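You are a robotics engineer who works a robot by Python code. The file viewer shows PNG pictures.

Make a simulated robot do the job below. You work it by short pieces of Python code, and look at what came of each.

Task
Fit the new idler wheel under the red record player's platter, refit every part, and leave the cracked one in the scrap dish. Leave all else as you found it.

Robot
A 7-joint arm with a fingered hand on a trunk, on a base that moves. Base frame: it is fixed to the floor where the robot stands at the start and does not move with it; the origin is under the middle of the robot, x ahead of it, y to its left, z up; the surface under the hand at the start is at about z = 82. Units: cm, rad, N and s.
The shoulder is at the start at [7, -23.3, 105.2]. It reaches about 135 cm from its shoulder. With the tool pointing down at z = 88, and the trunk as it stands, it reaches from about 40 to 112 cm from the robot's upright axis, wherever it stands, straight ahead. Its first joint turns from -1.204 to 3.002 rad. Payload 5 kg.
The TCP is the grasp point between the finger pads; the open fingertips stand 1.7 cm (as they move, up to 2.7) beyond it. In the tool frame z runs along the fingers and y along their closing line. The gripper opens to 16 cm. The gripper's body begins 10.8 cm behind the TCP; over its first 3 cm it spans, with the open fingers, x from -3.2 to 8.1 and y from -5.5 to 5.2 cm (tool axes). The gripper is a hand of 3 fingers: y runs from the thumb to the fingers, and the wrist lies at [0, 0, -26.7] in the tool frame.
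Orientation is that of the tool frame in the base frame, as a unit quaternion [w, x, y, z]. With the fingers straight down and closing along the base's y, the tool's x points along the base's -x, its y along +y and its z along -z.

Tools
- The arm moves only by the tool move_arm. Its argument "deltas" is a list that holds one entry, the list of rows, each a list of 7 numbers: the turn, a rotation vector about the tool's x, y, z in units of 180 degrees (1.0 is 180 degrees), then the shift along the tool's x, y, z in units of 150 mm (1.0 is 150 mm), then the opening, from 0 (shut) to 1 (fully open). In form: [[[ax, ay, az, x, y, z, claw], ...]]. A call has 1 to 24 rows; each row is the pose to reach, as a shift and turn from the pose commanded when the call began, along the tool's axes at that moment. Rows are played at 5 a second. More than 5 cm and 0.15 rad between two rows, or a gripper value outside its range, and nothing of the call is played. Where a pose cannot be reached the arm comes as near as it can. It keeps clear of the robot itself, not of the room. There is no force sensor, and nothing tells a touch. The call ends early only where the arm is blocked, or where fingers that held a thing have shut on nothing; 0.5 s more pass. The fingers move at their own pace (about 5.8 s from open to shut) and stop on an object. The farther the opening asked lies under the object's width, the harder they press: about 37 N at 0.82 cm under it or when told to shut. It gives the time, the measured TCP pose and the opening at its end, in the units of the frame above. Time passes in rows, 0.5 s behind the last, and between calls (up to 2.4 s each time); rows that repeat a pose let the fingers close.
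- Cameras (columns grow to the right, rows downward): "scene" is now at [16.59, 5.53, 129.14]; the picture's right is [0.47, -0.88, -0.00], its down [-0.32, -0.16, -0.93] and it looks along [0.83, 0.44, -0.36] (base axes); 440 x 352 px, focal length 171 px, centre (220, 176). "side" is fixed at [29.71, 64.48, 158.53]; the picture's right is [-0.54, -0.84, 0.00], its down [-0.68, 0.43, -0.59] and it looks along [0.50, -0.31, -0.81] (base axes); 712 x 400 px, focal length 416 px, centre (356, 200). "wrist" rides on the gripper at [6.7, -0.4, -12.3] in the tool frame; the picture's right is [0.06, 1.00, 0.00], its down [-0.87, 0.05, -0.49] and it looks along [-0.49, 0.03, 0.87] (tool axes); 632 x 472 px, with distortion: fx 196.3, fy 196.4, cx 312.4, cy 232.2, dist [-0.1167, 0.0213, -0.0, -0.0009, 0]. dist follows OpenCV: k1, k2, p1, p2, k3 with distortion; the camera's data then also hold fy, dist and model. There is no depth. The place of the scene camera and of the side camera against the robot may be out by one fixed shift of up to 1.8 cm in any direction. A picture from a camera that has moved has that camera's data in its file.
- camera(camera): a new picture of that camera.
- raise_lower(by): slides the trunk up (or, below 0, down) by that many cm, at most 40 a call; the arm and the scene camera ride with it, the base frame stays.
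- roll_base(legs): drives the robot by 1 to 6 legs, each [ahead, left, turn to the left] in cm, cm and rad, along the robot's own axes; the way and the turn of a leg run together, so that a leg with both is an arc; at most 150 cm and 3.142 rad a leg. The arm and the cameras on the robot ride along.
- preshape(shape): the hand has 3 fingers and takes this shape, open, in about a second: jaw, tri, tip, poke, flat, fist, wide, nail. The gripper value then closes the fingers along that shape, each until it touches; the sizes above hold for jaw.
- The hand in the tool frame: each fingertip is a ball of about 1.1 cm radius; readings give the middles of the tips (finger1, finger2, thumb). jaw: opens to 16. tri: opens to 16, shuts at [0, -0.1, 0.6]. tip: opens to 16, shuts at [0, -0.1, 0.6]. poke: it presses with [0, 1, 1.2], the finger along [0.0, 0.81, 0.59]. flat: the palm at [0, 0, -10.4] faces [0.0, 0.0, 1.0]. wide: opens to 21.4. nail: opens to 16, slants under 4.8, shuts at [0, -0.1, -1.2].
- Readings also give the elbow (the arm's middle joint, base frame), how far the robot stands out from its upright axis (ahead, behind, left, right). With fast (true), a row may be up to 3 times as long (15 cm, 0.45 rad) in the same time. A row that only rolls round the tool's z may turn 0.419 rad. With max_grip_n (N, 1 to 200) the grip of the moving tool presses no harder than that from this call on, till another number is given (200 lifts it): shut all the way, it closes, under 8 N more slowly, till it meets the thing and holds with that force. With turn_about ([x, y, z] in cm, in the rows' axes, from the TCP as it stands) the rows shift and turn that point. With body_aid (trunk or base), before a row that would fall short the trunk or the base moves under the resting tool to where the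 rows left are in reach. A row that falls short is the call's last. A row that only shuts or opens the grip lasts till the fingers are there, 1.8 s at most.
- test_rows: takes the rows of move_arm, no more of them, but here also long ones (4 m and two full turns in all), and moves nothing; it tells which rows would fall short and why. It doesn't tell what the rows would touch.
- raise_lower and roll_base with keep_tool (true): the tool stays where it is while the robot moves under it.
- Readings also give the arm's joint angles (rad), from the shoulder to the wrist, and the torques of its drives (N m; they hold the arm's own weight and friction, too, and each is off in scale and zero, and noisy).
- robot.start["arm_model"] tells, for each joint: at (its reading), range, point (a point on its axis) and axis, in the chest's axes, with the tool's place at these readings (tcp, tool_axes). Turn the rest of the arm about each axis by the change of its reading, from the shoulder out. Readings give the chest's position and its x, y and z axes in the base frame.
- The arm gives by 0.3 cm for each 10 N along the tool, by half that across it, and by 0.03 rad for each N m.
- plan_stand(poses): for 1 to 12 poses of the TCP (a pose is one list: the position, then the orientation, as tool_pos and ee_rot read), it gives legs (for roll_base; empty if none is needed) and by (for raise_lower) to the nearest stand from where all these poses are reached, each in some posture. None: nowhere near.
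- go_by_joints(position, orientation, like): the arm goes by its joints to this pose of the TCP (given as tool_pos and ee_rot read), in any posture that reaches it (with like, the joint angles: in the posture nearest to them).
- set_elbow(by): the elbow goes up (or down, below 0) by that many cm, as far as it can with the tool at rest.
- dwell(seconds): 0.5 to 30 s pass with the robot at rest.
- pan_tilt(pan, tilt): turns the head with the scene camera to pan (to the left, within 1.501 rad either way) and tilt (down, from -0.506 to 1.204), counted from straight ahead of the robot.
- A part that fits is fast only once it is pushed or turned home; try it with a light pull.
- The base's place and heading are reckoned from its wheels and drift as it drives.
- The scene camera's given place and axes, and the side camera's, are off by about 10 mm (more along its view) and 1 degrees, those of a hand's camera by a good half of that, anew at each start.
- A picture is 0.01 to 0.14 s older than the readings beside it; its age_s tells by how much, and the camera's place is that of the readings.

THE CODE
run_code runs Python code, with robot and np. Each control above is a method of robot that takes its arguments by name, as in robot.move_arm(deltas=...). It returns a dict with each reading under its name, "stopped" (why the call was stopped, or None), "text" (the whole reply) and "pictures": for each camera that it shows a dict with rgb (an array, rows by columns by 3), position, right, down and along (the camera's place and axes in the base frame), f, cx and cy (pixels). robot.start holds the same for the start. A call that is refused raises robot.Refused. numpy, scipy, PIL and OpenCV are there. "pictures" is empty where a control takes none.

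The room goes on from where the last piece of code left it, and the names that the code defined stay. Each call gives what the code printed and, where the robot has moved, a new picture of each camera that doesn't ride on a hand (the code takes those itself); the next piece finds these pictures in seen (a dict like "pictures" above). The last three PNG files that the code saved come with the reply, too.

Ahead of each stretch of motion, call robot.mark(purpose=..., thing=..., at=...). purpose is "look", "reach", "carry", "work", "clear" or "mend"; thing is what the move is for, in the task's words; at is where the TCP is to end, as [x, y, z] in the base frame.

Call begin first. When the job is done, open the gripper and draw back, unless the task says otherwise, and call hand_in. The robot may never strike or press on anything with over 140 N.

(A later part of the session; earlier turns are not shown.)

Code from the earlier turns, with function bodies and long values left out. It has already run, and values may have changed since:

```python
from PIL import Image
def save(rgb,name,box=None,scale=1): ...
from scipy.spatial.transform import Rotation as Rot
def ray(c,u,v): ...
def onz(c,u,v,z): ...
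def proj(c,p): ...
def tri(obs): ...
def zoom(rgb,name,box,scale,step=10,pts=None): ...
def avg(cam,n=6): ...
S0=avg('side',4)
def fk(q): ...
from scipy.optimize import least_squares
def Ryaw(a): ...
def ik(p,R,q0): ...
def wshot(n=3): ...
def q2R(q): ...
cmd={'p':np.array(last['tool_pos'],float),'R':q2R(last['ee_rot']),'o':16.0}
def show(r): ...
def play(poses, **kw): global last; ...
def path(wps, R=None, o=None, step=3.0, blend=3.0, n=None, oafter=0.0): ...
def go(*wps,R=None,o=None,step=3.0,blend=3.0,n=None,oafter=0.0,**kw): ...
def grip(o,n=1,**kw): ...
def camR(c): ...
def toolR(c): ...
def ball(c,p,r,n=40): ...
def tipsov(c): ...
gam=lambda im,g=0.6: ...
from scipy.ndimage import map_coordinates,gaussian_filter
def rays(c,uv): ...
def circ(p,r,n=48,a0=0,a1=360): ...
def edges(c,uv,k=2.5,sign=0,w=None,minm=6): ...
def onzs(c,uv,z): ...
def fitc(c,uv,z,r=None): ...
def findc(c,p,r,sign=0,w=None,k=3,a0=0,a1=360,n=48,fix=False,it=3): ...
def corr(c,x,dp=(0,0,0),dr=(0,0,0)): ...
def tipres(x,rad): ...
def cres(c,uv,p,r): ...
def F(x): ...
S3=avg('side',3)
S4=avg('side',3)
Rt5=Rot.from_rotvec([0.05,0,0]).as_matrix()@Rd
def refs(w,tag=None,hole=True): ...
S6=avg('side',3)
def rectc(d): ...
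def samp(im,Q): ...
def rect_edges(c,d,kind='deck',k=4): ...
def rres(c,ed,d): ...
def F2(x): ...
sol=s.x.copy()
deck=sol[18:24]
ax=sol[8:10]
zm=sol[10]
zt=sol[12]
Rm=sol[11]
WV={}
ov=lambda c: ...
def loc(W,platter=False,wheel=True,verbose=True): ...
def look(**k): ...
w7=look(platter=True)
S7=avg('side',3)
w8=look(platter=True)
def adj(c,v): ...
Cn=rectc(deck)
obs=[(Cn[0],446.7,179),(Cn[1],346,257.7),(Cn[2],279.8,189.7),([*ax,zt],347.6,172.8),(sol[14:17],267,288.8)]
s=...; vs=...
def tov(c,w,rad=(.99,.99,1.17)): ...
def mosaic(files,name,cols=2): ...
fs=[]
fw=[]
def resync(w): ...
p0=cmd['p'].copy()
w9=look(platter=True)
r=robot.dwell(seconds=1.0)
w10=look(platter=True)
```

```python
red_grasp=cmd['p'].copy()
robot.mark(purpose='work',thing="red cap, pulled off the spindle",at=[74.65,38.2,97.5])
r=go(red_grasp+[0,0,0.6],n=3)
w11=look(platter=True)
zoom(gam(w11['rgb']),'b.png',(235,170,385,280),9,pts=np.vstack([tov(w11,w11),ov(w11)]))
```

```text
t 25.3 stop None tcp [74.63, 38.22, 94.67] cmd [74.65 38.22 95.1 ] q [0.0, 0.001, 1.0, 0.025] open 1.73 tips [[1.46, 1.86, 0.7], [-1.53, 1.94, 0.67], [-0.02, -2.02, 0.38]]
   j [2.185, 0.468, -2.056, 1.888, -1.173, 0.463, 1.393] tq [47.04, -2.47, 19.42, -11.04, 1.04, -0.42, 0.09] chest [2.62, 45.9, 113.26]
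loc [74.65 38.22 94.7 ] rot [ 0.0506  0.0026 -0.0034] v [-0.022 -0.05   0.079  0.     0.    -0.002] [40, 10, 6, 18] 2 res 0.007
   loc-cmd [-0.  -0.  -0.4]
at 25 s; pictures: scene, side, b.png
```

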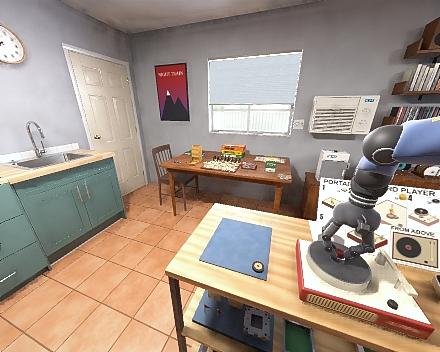

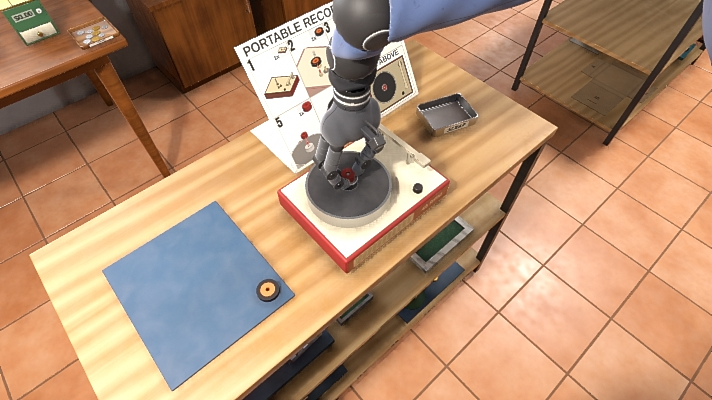

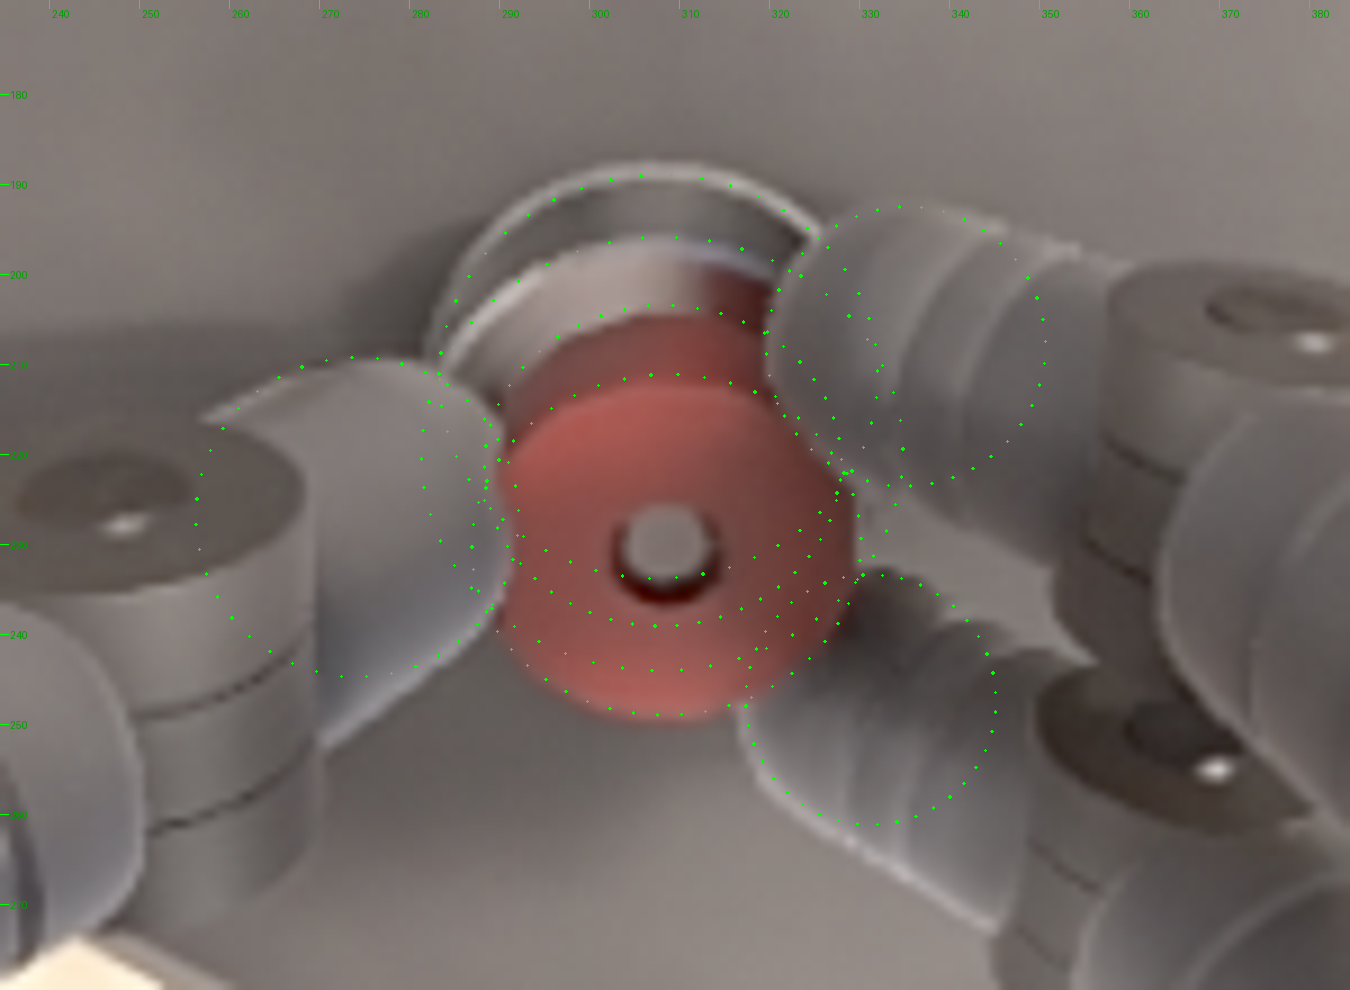

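```python
r=go(red_grasp+[0,0,1.0],n=2)
w12=look(platter=True)
zoom(gam(w12['rgb']),'b.png',(235,170,385,280),9,pts=np.vstack([tov(w12,w12),ov(w12)]))
S12=avg('side',3);zoom(np.abs(S12['rgb']-S0['rgb'])*4,'c.png',(240,100,490,310),4,0)
```

```text
t 26.2 stop None tcp [74.56, 38.34, 94.74] cmd [74.65 38.22 95.5 ] q [-0.001, 0.003, 1.0, 0.024] open 1.64 tips [[1.46, 1.86, 0.7], [-1.44, 1.82, 0.73], [0.05, -1.84, 0.41]]
   j [2.187, 0.469, -2.053, 1.89, -1.175, 0.464, 1.395] tq [52.57, -2.66, 23.18, -15.25, 0.95, -0.57, 0.2] chest [2.68, 45.88, 113.16]
loc [74.62 38.18 94.87] rot [ 0.0533  0.0031 -0.004 ] v [-0.14   0.06   0.122  0.002  0.001 -0.001] [40, 17, 6, 18] 2 res 0.013
   loc-cmd [-0.03 -0.04 -0.63]
at 26 s; pictures: scene, side, b.png, c.png
```

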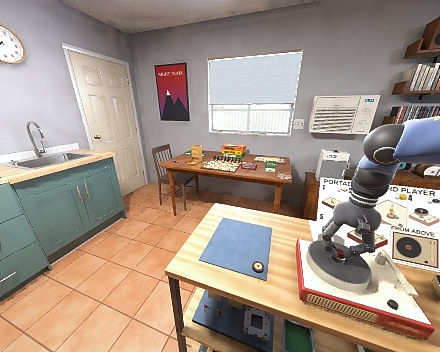

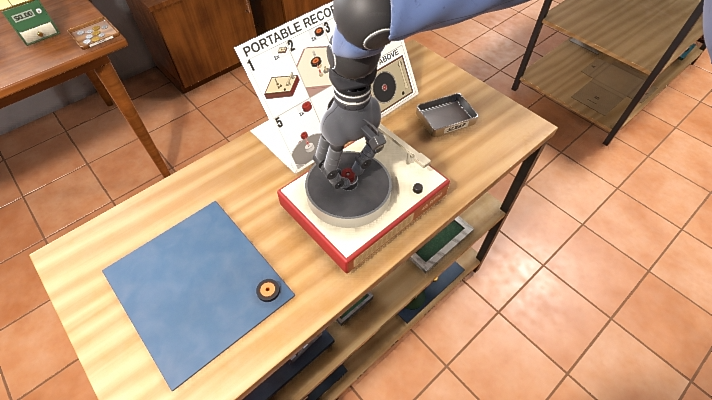

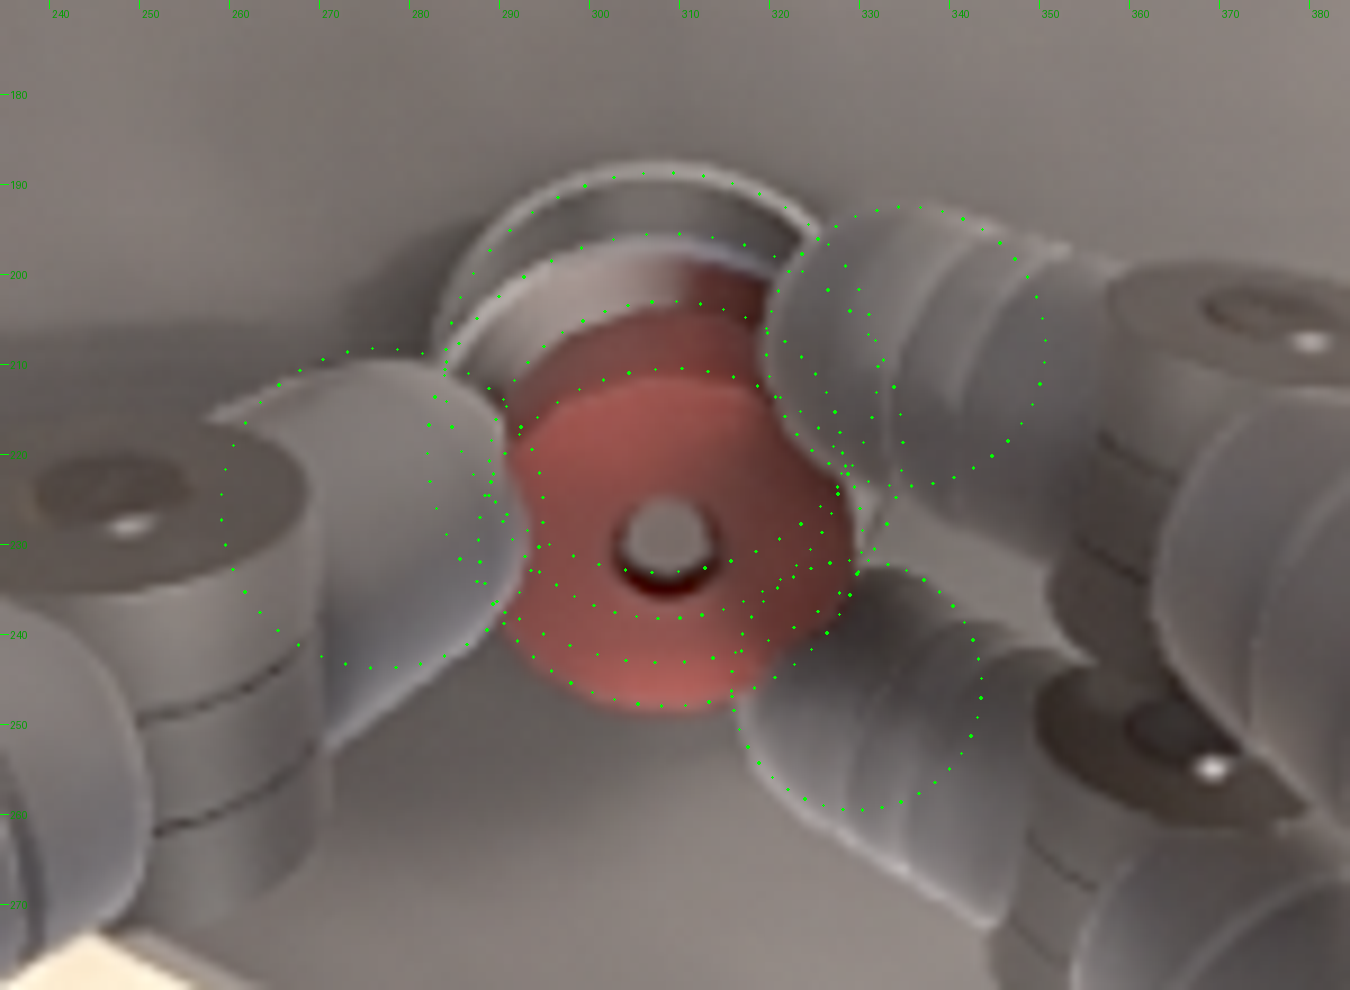

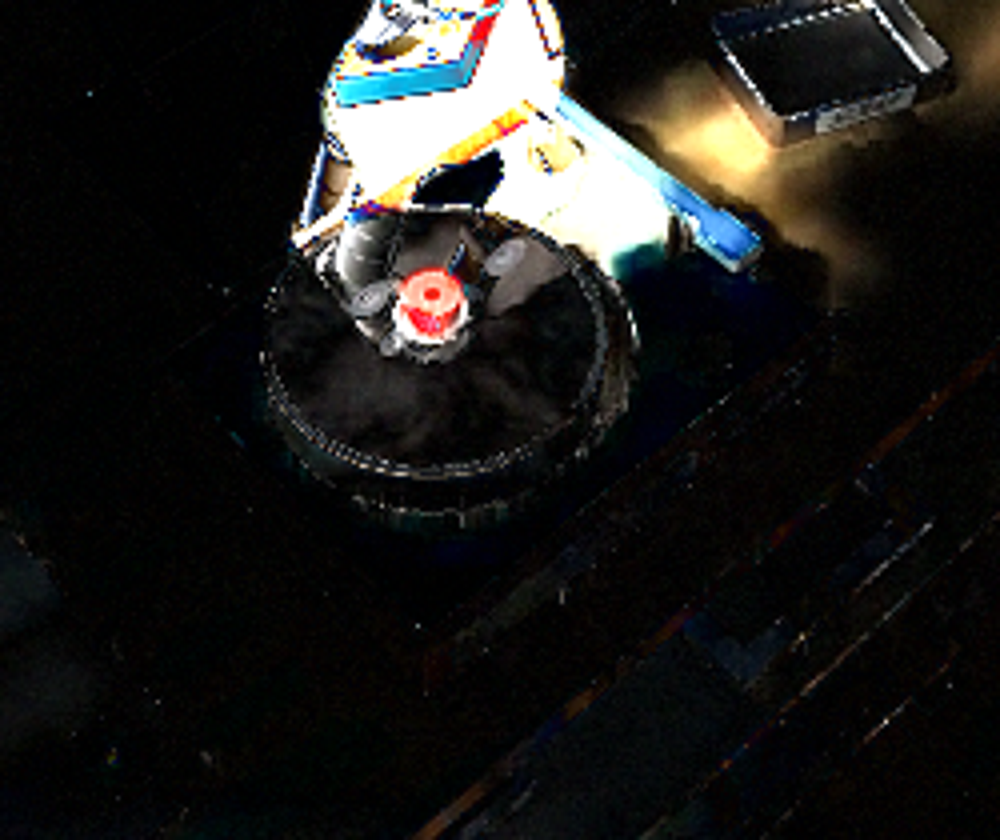

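```python
def polar(w,z,r0,r1,nr=30,na=720):
    t=np.linspace(0,2*np.pi,na,endpoint=False);rr=np.linspace(r0,r1,nr)
    Pp=np.stack([ax[0]+rr[:,None]*np.cos(t),ax[1]+rr[:,None]*np.sin(t),np.full((nr,na),z)],-1)
    return samp(w['rgb'].astype(float),proj(w,Pp.reshape(-1,3)).reshape(nr,na,2))
rows=[]
for w in [WV['1'],WV['2'],WV['3'],WV['4'],WV['5'],WV['6'],w7,w8,w9,w10,w11,w12]:
    g=polar(w,zm,3.5,8,40).mean(-1);g=gaussian_filter(g,1.5)/gaussian_filter(g,(12,20),mode='nearest')
    rows+= [np.clip((g-1)*2500+128,0,255),np.zeros((3,720))]
Image.fromarray(np.vstack(rows).astype(np.uint8)).resize((1440,1032)).save('a.png')
```

```text
at 26 s; pictures: a.png
```

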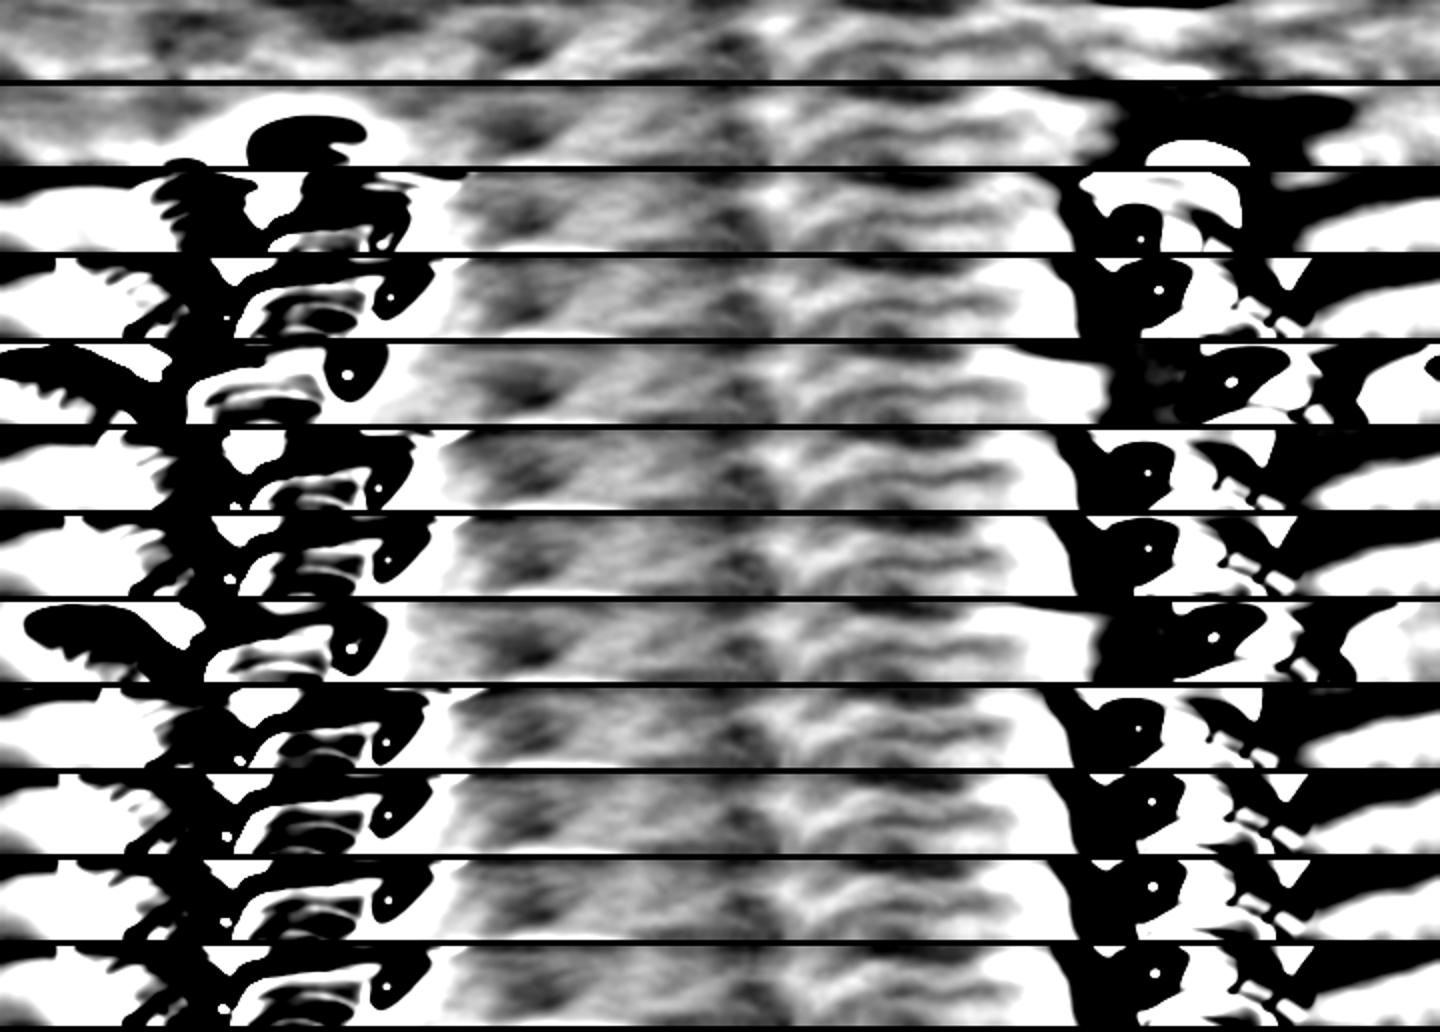

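```python
r=play([(red_grasp+[0,0,1.6],Rt5,0)])
w13=look(platter=True)
zoom(gam(w13['rgb']),'b.png',(235,170,385,280),9,pts=np.vstack([tov(w13,w13),ov(w13)]))
S13=avg('side',3);zoom(gam(S13['rgb'],.8),'a.png',(310,135,390,205),13)
```

```text
t 27.9 stop stopped in row 1: the held thing left the tool; the commanded pose is now the measured one tcp [74.78, 38.22, 96.25] cmd [74.65 38.22 96.1 ] q [-0.001, 0.0, 1.0, 0.022] open 0.0 tips [[1.52, 0.3, 0.38], [-1.52, 0.3, 0.36], [-0.06, -0.33, 0.2]]
   j [2.201, 0.466, -2.051, 1.878, -1.189, 0.482, 1.381] tq [40.07, -3.58, 15.6, -8.05, 0.39, -0.06, 0.25] chest [2.59, 45.97, 113.15]
time: 27.9
tool_pos: [74.78, 38.22, 96.25]
ee_rot: [-0.001, 0.0, 1.0, 0.022]
opening: 0.0
shape: tri
fingertips: [[1.52, 0.3, 0.38], [-1.52, 0.3, 0.36], [-0.06, -0.33, 0.2]]
joint angles: [2.201, 0.466, -2.051, 1.878, -1.189, 0.482, 1.381]
joint torques: [40.07, -3.58, 15.6, -8.05, 0.39, -0.06, 0.25]
elbow: [51.72, 0.58, 142.22]
joints allow a turn about the tool's z of: [1.571, -4.538]
trunk travel left (down, up): [-52.2, 41.8]
robot x, y, heading: [1.7, 46.19, 0.0]
stands out: [78.4, 28.0, 28.0, 55.1]
chest position: [2.59, 45.97, 113.15]
chest axes: [[1.0, -0.0005, -0.0047], [0.0005, 1.0, 0.0031], [0.0047, -0.0031, 1.0]]
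head pan, tilt: [0.487, 0.36]
stopped in row 1: the held thing left the tool; the commanded pose is now the measured one
loc [74.77 38.15 96.26] rot [ 0.0463  0.0021 -0.0009] v [-0.16   0.033  0.036  0.001  0.001 -0.001] [40, 23, 0, 20] 2 res 0.01
   loc-cmd [ 0.12 -0.07  0.16]
at 28 s; pictures: scene, side, b.png, a.png
```

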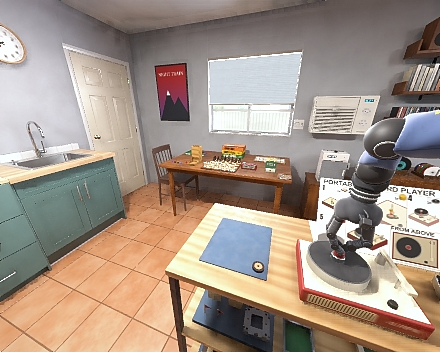

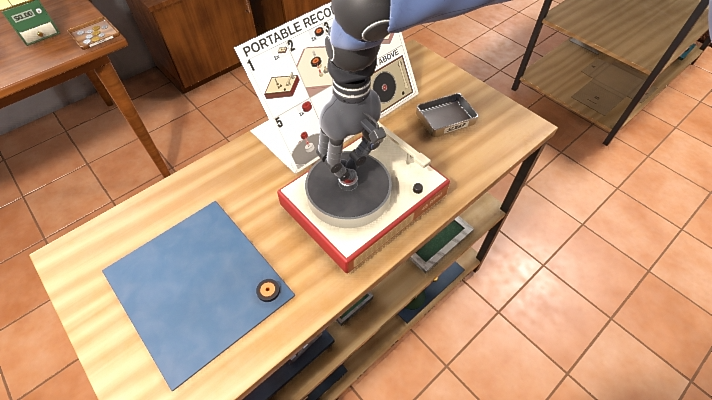

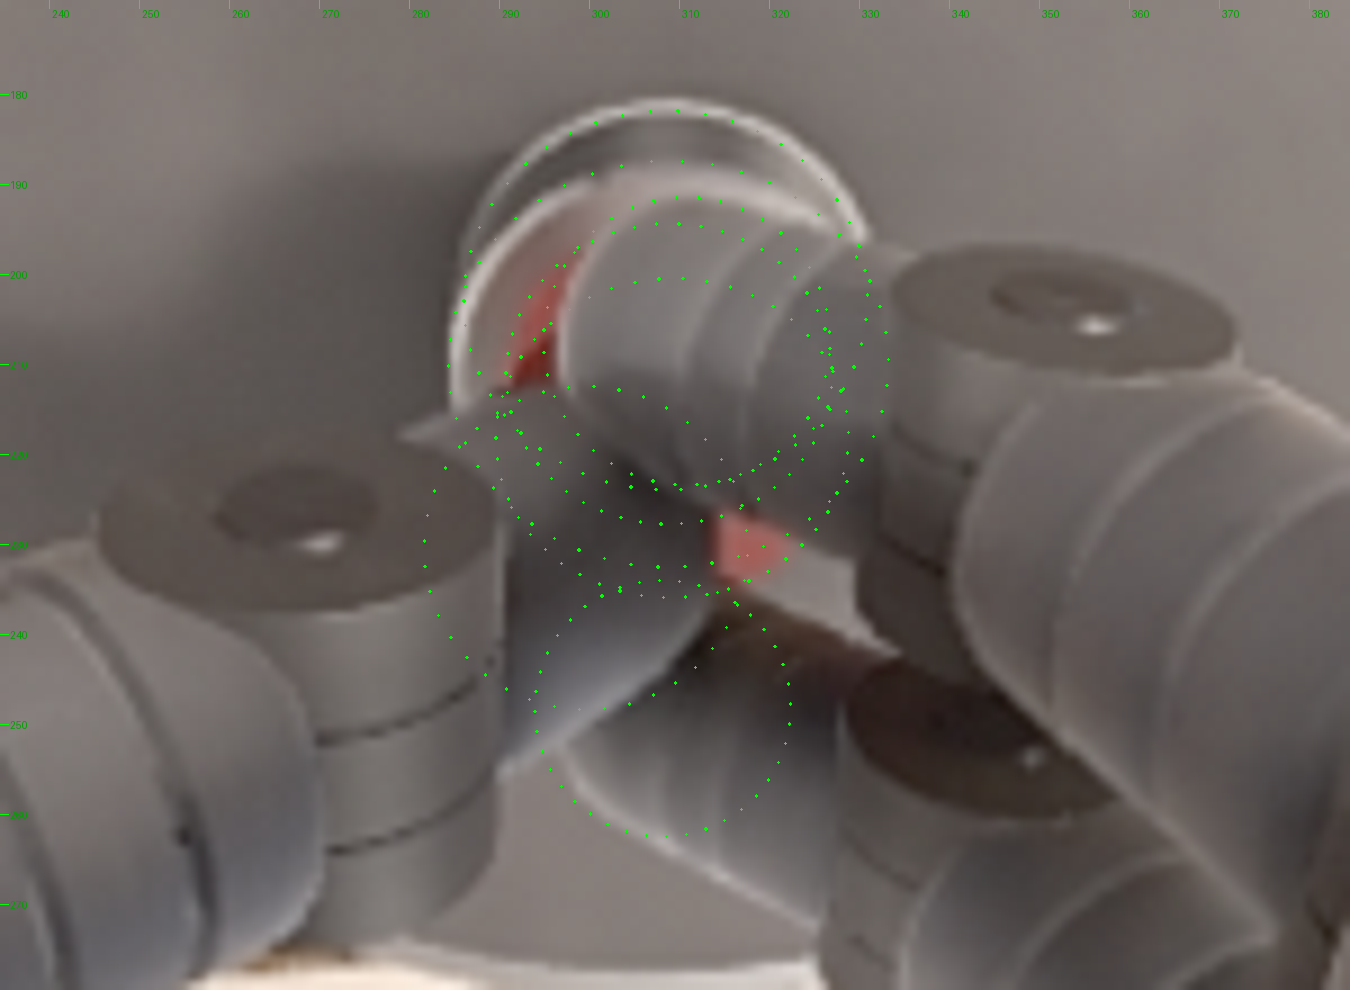

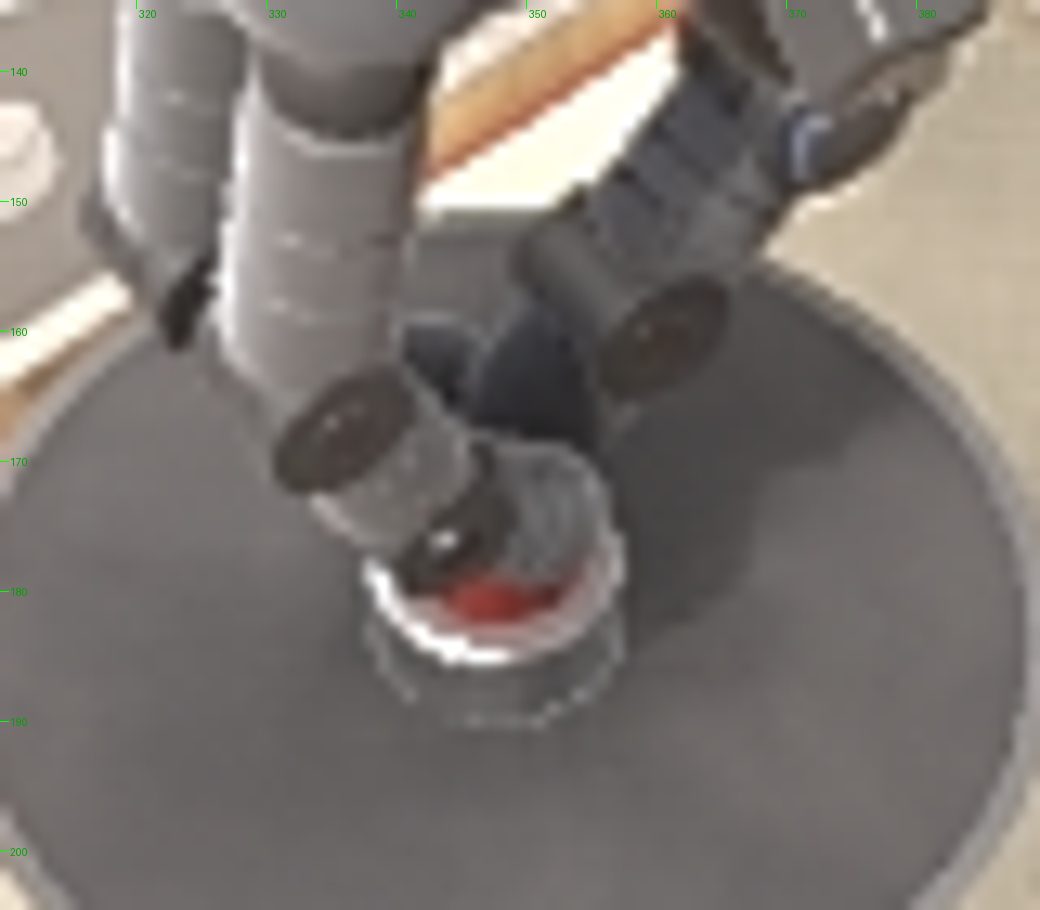

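```python
import matplotlib; matplotlib.use('Agg'); import matplotlib.pyplot as plt
```

```text
Traceback (most recent call last):
  File "code26", line 2, in <module>
    import matplotlib; matplotlib.use('Agg'); import matplotlib.pyplot as plt
    ^^^^^^^^^^^^^^^^^
ModuleNotFoundError: No module named 'matplotlib'
at 28 s; pictures: none, as the robot has not moved
```

```python
def rectify(w,cen,z,half,res):
    g=np.arange(-half,half,res);Xg,Yg=np.meshgrid(g,g,indexing='ij')
    Pp=np.stack([cen[0]+Xg,cen[1]+Yg,np.full_like(Xg,z)],-1).reshape(-1,3)
    Q=proj(w,Pp).reshape(len(g),len(g),2)
    return np.stack([map_coordinates(w['rgb'][...,k].astype(float),[Q[...,1],Q[...,0]],order=3,mode='nearest') for k in range(3)],-1)
VS=dict(v2=WV['2'],v3=WV['3'],v4=WV['4'],v6=WV['6'],v7=w7,v9=w9,v10=w10,v11=w11,v12=w12)
fs=[]
def tex(w):
    g=polar(w,zm,4,7.8,30,1440).mean(-1);return (gaussian_filter(g,(1,3))/gaussian_filter(g,(6,24),mode='nearest')-1)
t0=tex(WV['3'])
def platrot(w):
    t=tex(w);cc=[np.sum(t0[:,560:900]*np.roll(t,-k,1)[:,560:900])/np.linalg.norm(np.roll(t,-k,1)[:,560:900]) for k in range(-60,61)];return (np.argmax(cc)-60)/4
for k,w in VS.items():
    save(gam(rectify(w,ax,zt,1.8,.008)),f't{k}.bmp');fs.append(f't{k}.bmp')
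    p,r_,e,res=findc(w,[*ax,zt],.43,1,k=2,n=30)
    print(k,'platter turn',platrot(w),'hole',p.round(3),round(r_,3),end=' ')
    if k in('v2','v3','v6','v9'):
        p,r_,e,res=findc(w,[*ax,zt],1.4,-1,w=[1,-1,0],k=3,n=200,a0=-95,a1=95)
        Pp=onzs(w,e,zt)[:,:2]-p[:2];th=np.arctan2(Pp[:,1],Pp[:,0]);rr=np.linalg.norm(Pp,axis=1)-r_
        print(p.round(3),round(r_,3),[(n,round(abs(np.mean(rr*np.exp(1j*n*th)))*2,4),round(np.degrees(np.angle(np.mean(rr*np.exp(1j*n*th))))/n,1)) for n in (12,16,20,24)],end='')
    print()
mosaic(fs,'a.png',3)
```

```text
v2 platter turn -0.25 hole [74.646 38.48  94.62 ] 0.431 [74.676 38.487 94.62 ] 1.374 [(12, np.float64(0.0015), np.float64(11.5)), (16, np.float64(0.0005), np.float64(-0.1)), (20, np.float64(0.0009), np.float64(-4.3)), (24, np.float64(0.0007), np.float64(1.8))]
v3 platter turn 0.0 hole [74.656 38.484 94.62 ] 0.425 [74.693 38.485 94.62 ] 1.374 [(12, np.float64(0.0041), np.float64(12.7)), (16, np.float64(0.0012), np.float64(3.1)), (20, np.float64(0.0021), np.float64(-2.1)), (24, np.float64(0.0009), np.float64(-0.4))]
v4 platter turn 0.5 hole [74.653 38.507 94.62 ] 0.423 
v6 platter turn 2.0 hole [74.666 38.466 94.62 ] 0.427 [74.704 38.468 94.62 ] 1.372 [(12, np.float64(0.0018), np.float64(8.6)), (16, np.float64(0.0033), np.float64(-4.6)), (20, np.float64(0.0019), np.float64(-7.8)), (24, np.float64(0.0011), np.float64(-7.0))]
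v7 platter turn 2.0 hole [74.665 38.472 94.62 ] 0.43 
v9 platter turn 2.0 hole [74.68  38.466 94.62 ] 0.424 [74.701 38.467 94.62 ] 1.381 [(12, np.float64(0.0031), np.float64(9.5)), (16, np.float64(0.0013), np.float64(-8.1)), (20, np.float64(0.0007), np.float64(8.1)), (24, np.float64(0.0003), np.float64(0.7))]
v10 platter turn 2.25 hole [74.676 38.475 94.62 ] 0.422 
v11 platter turn 3.25 hole [74.665 38.479 94.62 ] 0.428 
v12 platter turn 5.25 hole [74.67  38.452 94.62 ] 0.432
at 28 s; pictures: a.png
```

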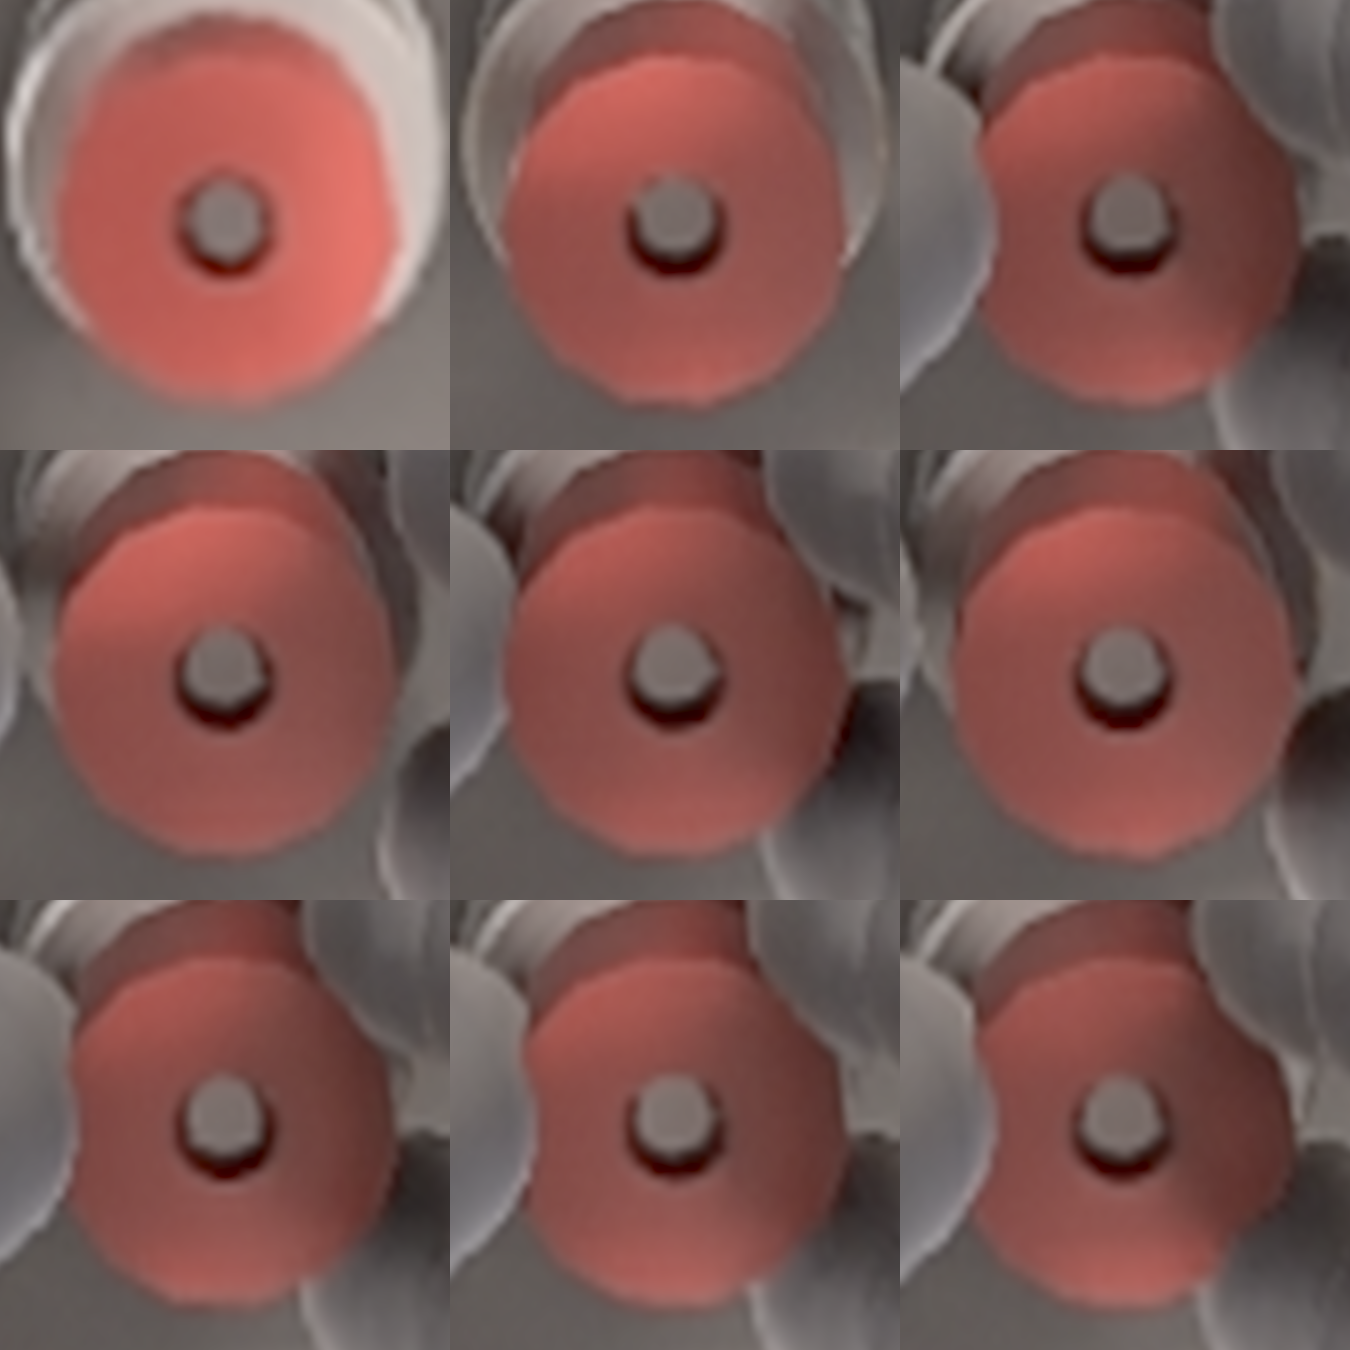

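```python
resync(w13)
robot.mark(purpose='mend',thing="red cap, gripped anew for one brisk pull",at=[74.65,38.22,94.6])
r=robot.preshape(shape='jaw');last=r;show(r);cmd['o']=16
p0=cmd['p'].copy()
P_=path([[74.66,38.22,94.58]],R=Rt5,o=3.2,n=8)
r=play(P_+[P_[-1]])
w14=look(platter=True);print(platrot(w14))
zoom(gam(w14['rgb']),'b.png',(235,170,385,280),9,pts=np.vstack([tov(w14,w14),ov(w14)]))
```

```text
t 28.8 stop None tcp [74.8, 38.24, 96.22] cmd [74.77 38.15 96.26] q [-0.001, 0.0, 1.0, 0.022] open 16.03 tips [[1.52, 8.33, 0.97], [-1.54, 8.63, 0.93], [-0.07, -8.71, 0.74]]
   j [2.201, 0.466, -2.051, 1.878, -1.189, 0.482, 1.381] tq [41.18, -3.43, 15.08, -8.24, 0.33, 0.0, 0.27] chest [2.61, 45.98, 113.15]
t 32.9 stop None tcp [74.52, 38.25, 94.73] cmd [74.66 38.22 94.58] q [-0.001, 0.0, 1.0, 0.022] open 3.13 tips [[1.48, 2.62, 0.58], [-1.5, 2.69, 0.53], [0.03, -2.79, 0.55]]
   j [2.18, 0.468, -2.051, 1.888, -1.18, 0.457, 1.389] tq [40.61, -3.65, 15.29, -7.94, 0.2, 0.06, 0.22] chest [2.58, 45.97, 113.16]
loc [74.6  38.17 94.64] rot [ 0.0477  0.0001 -0.0011] v [ 0.137 -0.155  0.011 -0.    -0.    -0.002] [40, 17, 8, 18] 2 res 0.01
   loc-cmd [-0.06 -0.05  0.06]
5.5
at 33 s; pictures: scene, side, b.png
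```

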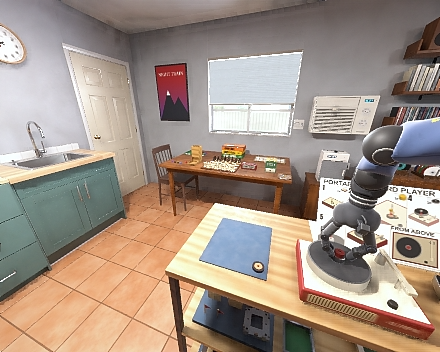

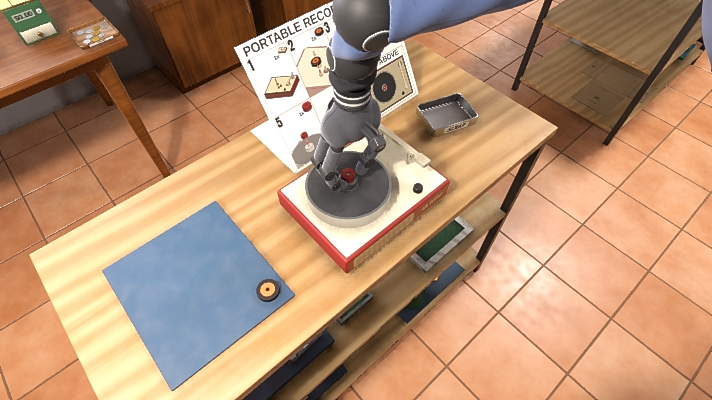

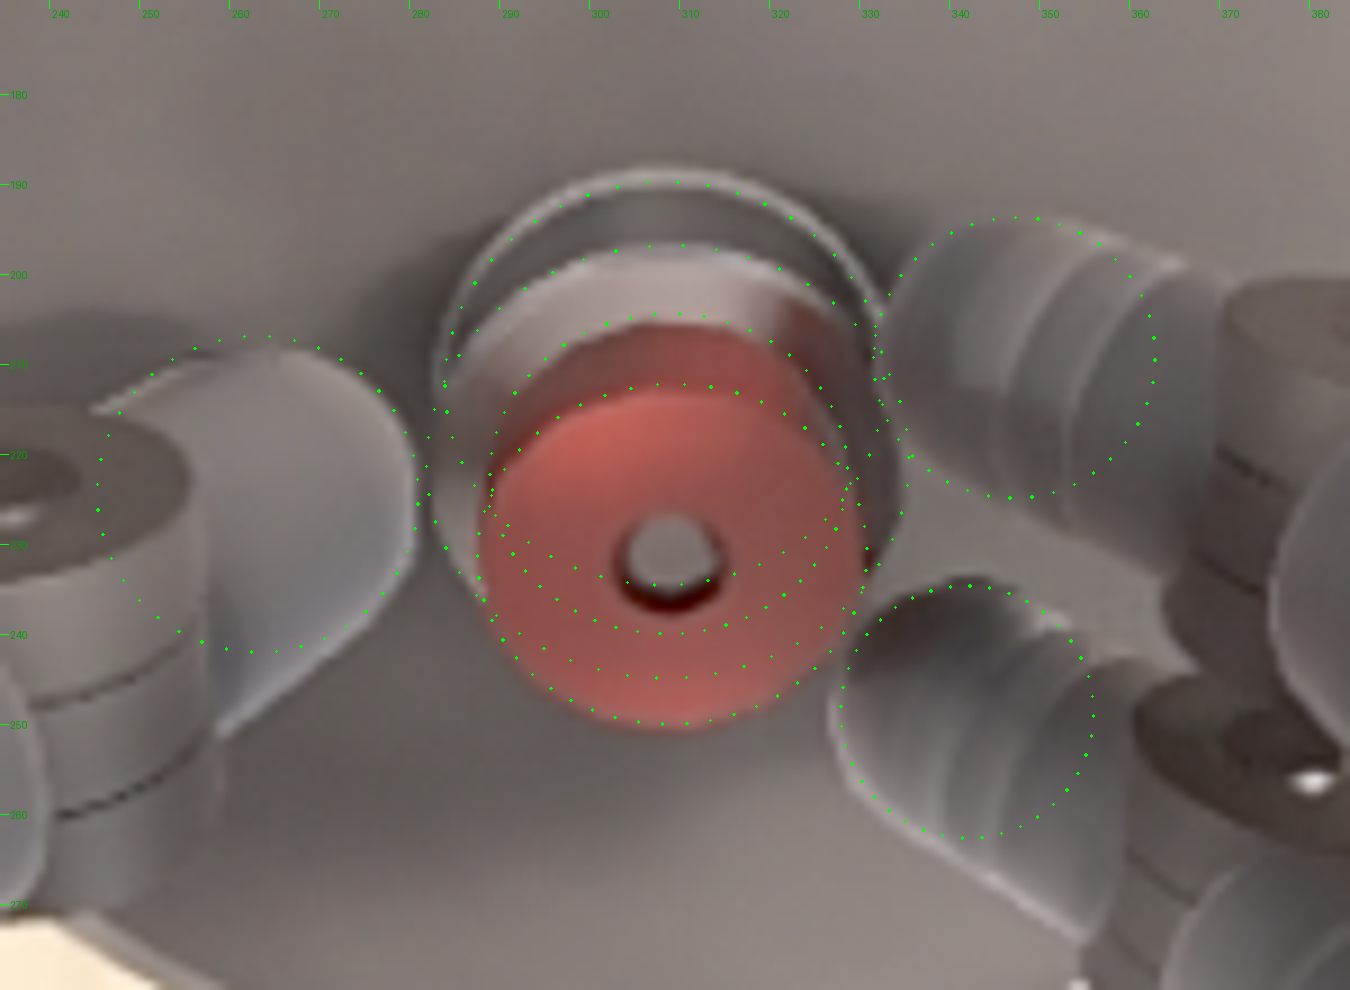

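```python
p=cmd['p']+[0.05,0.08,-0.04]
r=play([(p,Rt5,0)]*6,max_grip_n=200)
r=robot.dwell(seconds=1.5);last=r;show(r)
w15=look(platter=True);print(platrot(w15))
zoom(gam(w15['rgb']),'b.png',(235,170,385,280),9,pts=np.vstack([tov(w15,w15)]))
```

```text
t 34.6 stop None tcp [74.73, 38.28, 94.67] cmd [74.71 38.3  94.54] q [0.0, 0.0, 1.0, 0.024] open 1.74 tips [[1.5, 1.83, 0.7], [-1.5, 1.84, 0.64], [-0.04, -2.21, 0.51]]
   j [2.178, 0.468, -2.051, 1.887, -1.18, 0.457, 1.389] tq [39.29, -1.89, 12.71, -7.49, -0.11, -0.03, 0.16] chest [2.55, 45.99, 113.17]
t 36.1 stop None tcp [74.73, 38.29, 94.67] cmd [74.71 38.3  94.54] q [0.002, 0.002, 1.0, 0.027] open 1.68 tips [[1.5, 1.83, 0.7], [-1.5, 1.84, 0.64], [-0.08, -2.11, 0.52]]
   j [2.178, 0.471, -2.049, 1.888, -1.176, 0.456, 1.391] tq [39.34, -2.74, 12.84, -7.97, -0.22, -0.32, 0.12] chest [2.54, 45.99, 113.16]
loc [74.67 38.32 94.68] rot [ 0.0522 -0.0005 -0.0027] v [-0.085 -0.027  0.082 -0.     0.    -0.   ] [40, 18, 6, 18] 2 res 0.011
   loc-cmd [-0.04  0.02  0.14]
6.25
at 36 s; pictures: scene, side, b.png
```

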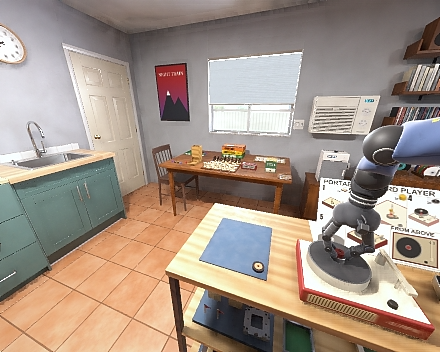

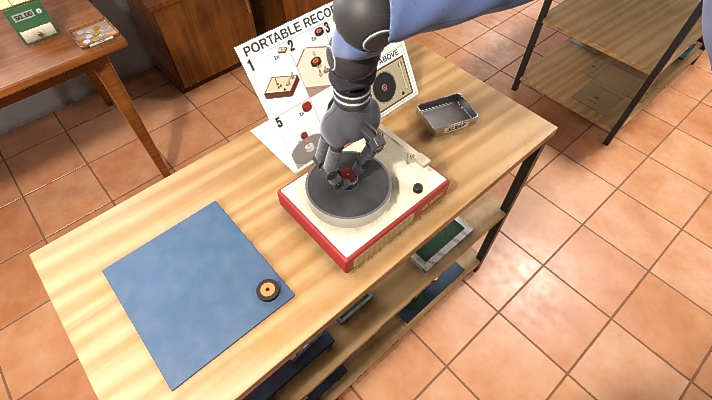

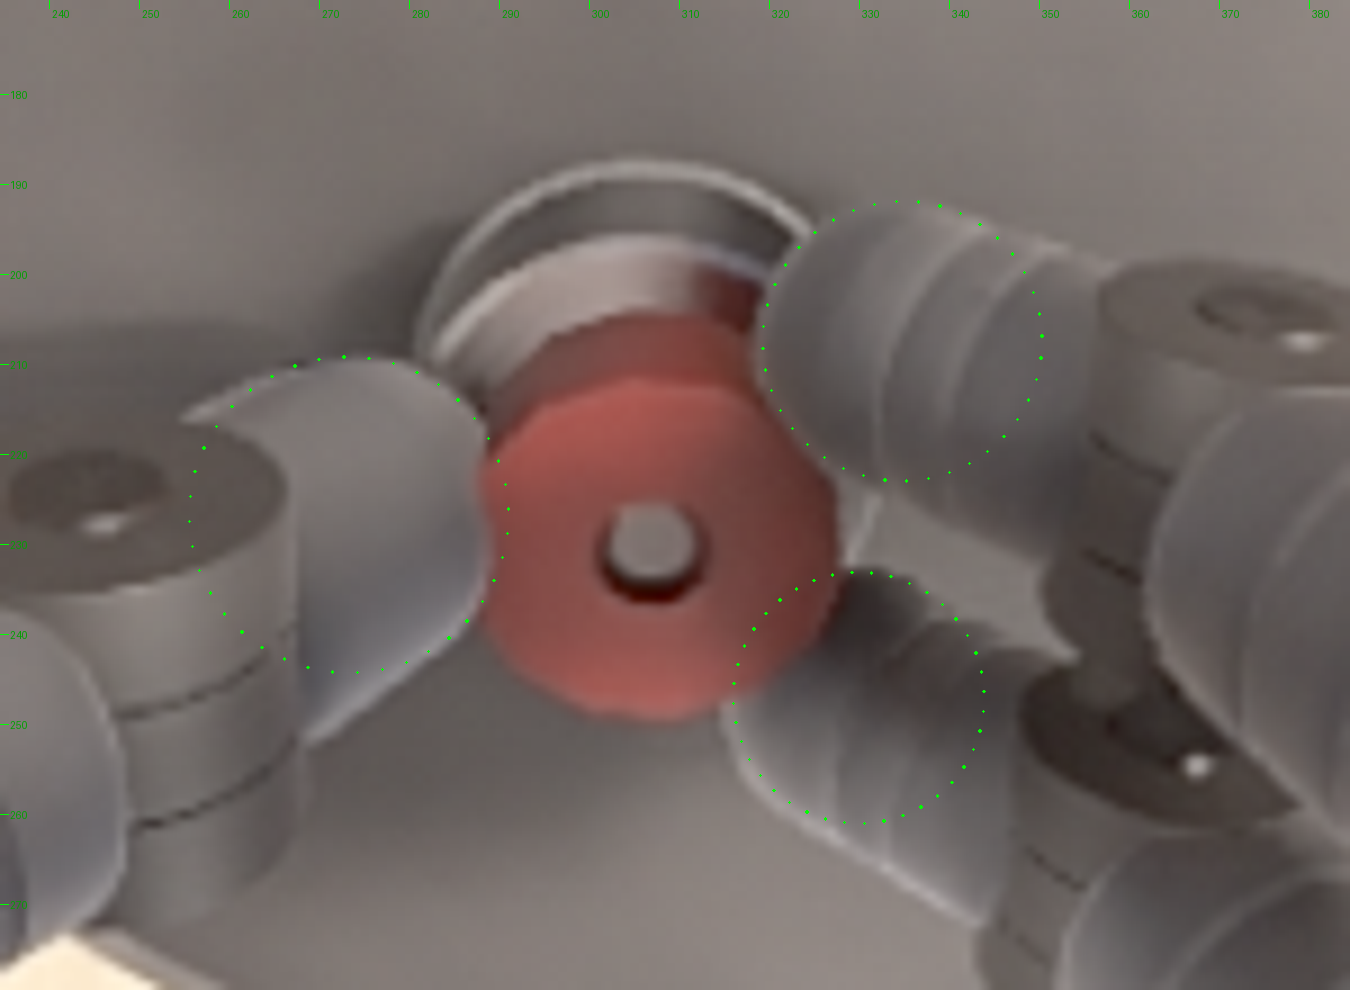

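```python
red_grasp=cmd['p'].copy()
robot.mark(purpose='work',thing="red cap, pulled off the spindle",at=[74.7,38.3,97.0])
r=play([(red_grasp+[0,0,z],Rt5,0) for z in (1.0,1.8,2.5)])
w16=look(platter=True);print(platrot(w16))
zoom(gam(w16['rgb']),'b.png',(235,170,385,280),9,pts=np.vstack([tov(w16,w16)]))
S16=avg('side',3);zoom(gam(S16['rgb'],.8),'a.png',(310,135,390,205),13)
```

```text
t 37.4 stop stopped in row 3: the held thing left the tool; the commanded pose is now the measured one tcp [74.72, 38.31, 96.94] cmd [74.71 38.3  97.04] q [0.001, 0.001, 1.0, 0.024] open 0.0 tips [[1.54, 0.68, 0.62], [-1.44, 0.71, 0.63], [0.0, -1.12, 0.38]]
   j [2.201, 0.469, -2.033, 1.878, -1.203, 0.487, 1.381] tq [41.32, -3.31, 14.57, -7.9, 0.23, 0.15, 0.32] chest [2.59, 45.97, 113.17]
time: 37.4
tool_pos: [74.72, 38.31, 96.94]
ee_rot: [0.001, 0.001, 1.0, 0.024]
opening: 0.0
shape: jaw
fingertips: [[1.54, 0.68, 0.62], [-1.44, 0.71, 0.63], [0.0, -1.12, 0.38]]
joint angles: [2.201, 0.469, -2.033, 1.878, -1.203, 0.487, 1.381]
joint torques: [41.32, -3.31, 14.57, -7.9, 0.23, 0.15, 0.32]
elbow: [51.61, 0.54, 142.45]
joints allow a turn about the tool's z of: [1.571, -4.538]
trunk travel left (down, up): [-52.2, 41.8]
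robot x, y, heading: [1.7, 46.19, 0.0]
stands out: [78.3, 28.0, 28.0, 55.3]
chest position: [2.59, 45.97, 113.17]
chest axes: [[1.0, -0.0006, -0.0047], [0.0006, 1.0, 0.0031], [0.0047, -0.0031, 1.0]]
head pan, tilt: [0.487, 0.36]
stopped in row 3: the held thing left the tool; the commanded pose is now the measured one
loc [74.73 38.27 96.97] rot [ 0.0511 -0.0005 -0.003 ] v [ 0.049  0.004 -0.089  0.001  0.    -0.002] [40, 27, 0, 5] 2 res 0.014
   loc-cmd [ 0.02 -0.03 -0.07]
6.0
at 37 s; pictures: scene, side, b.png, a.png
```

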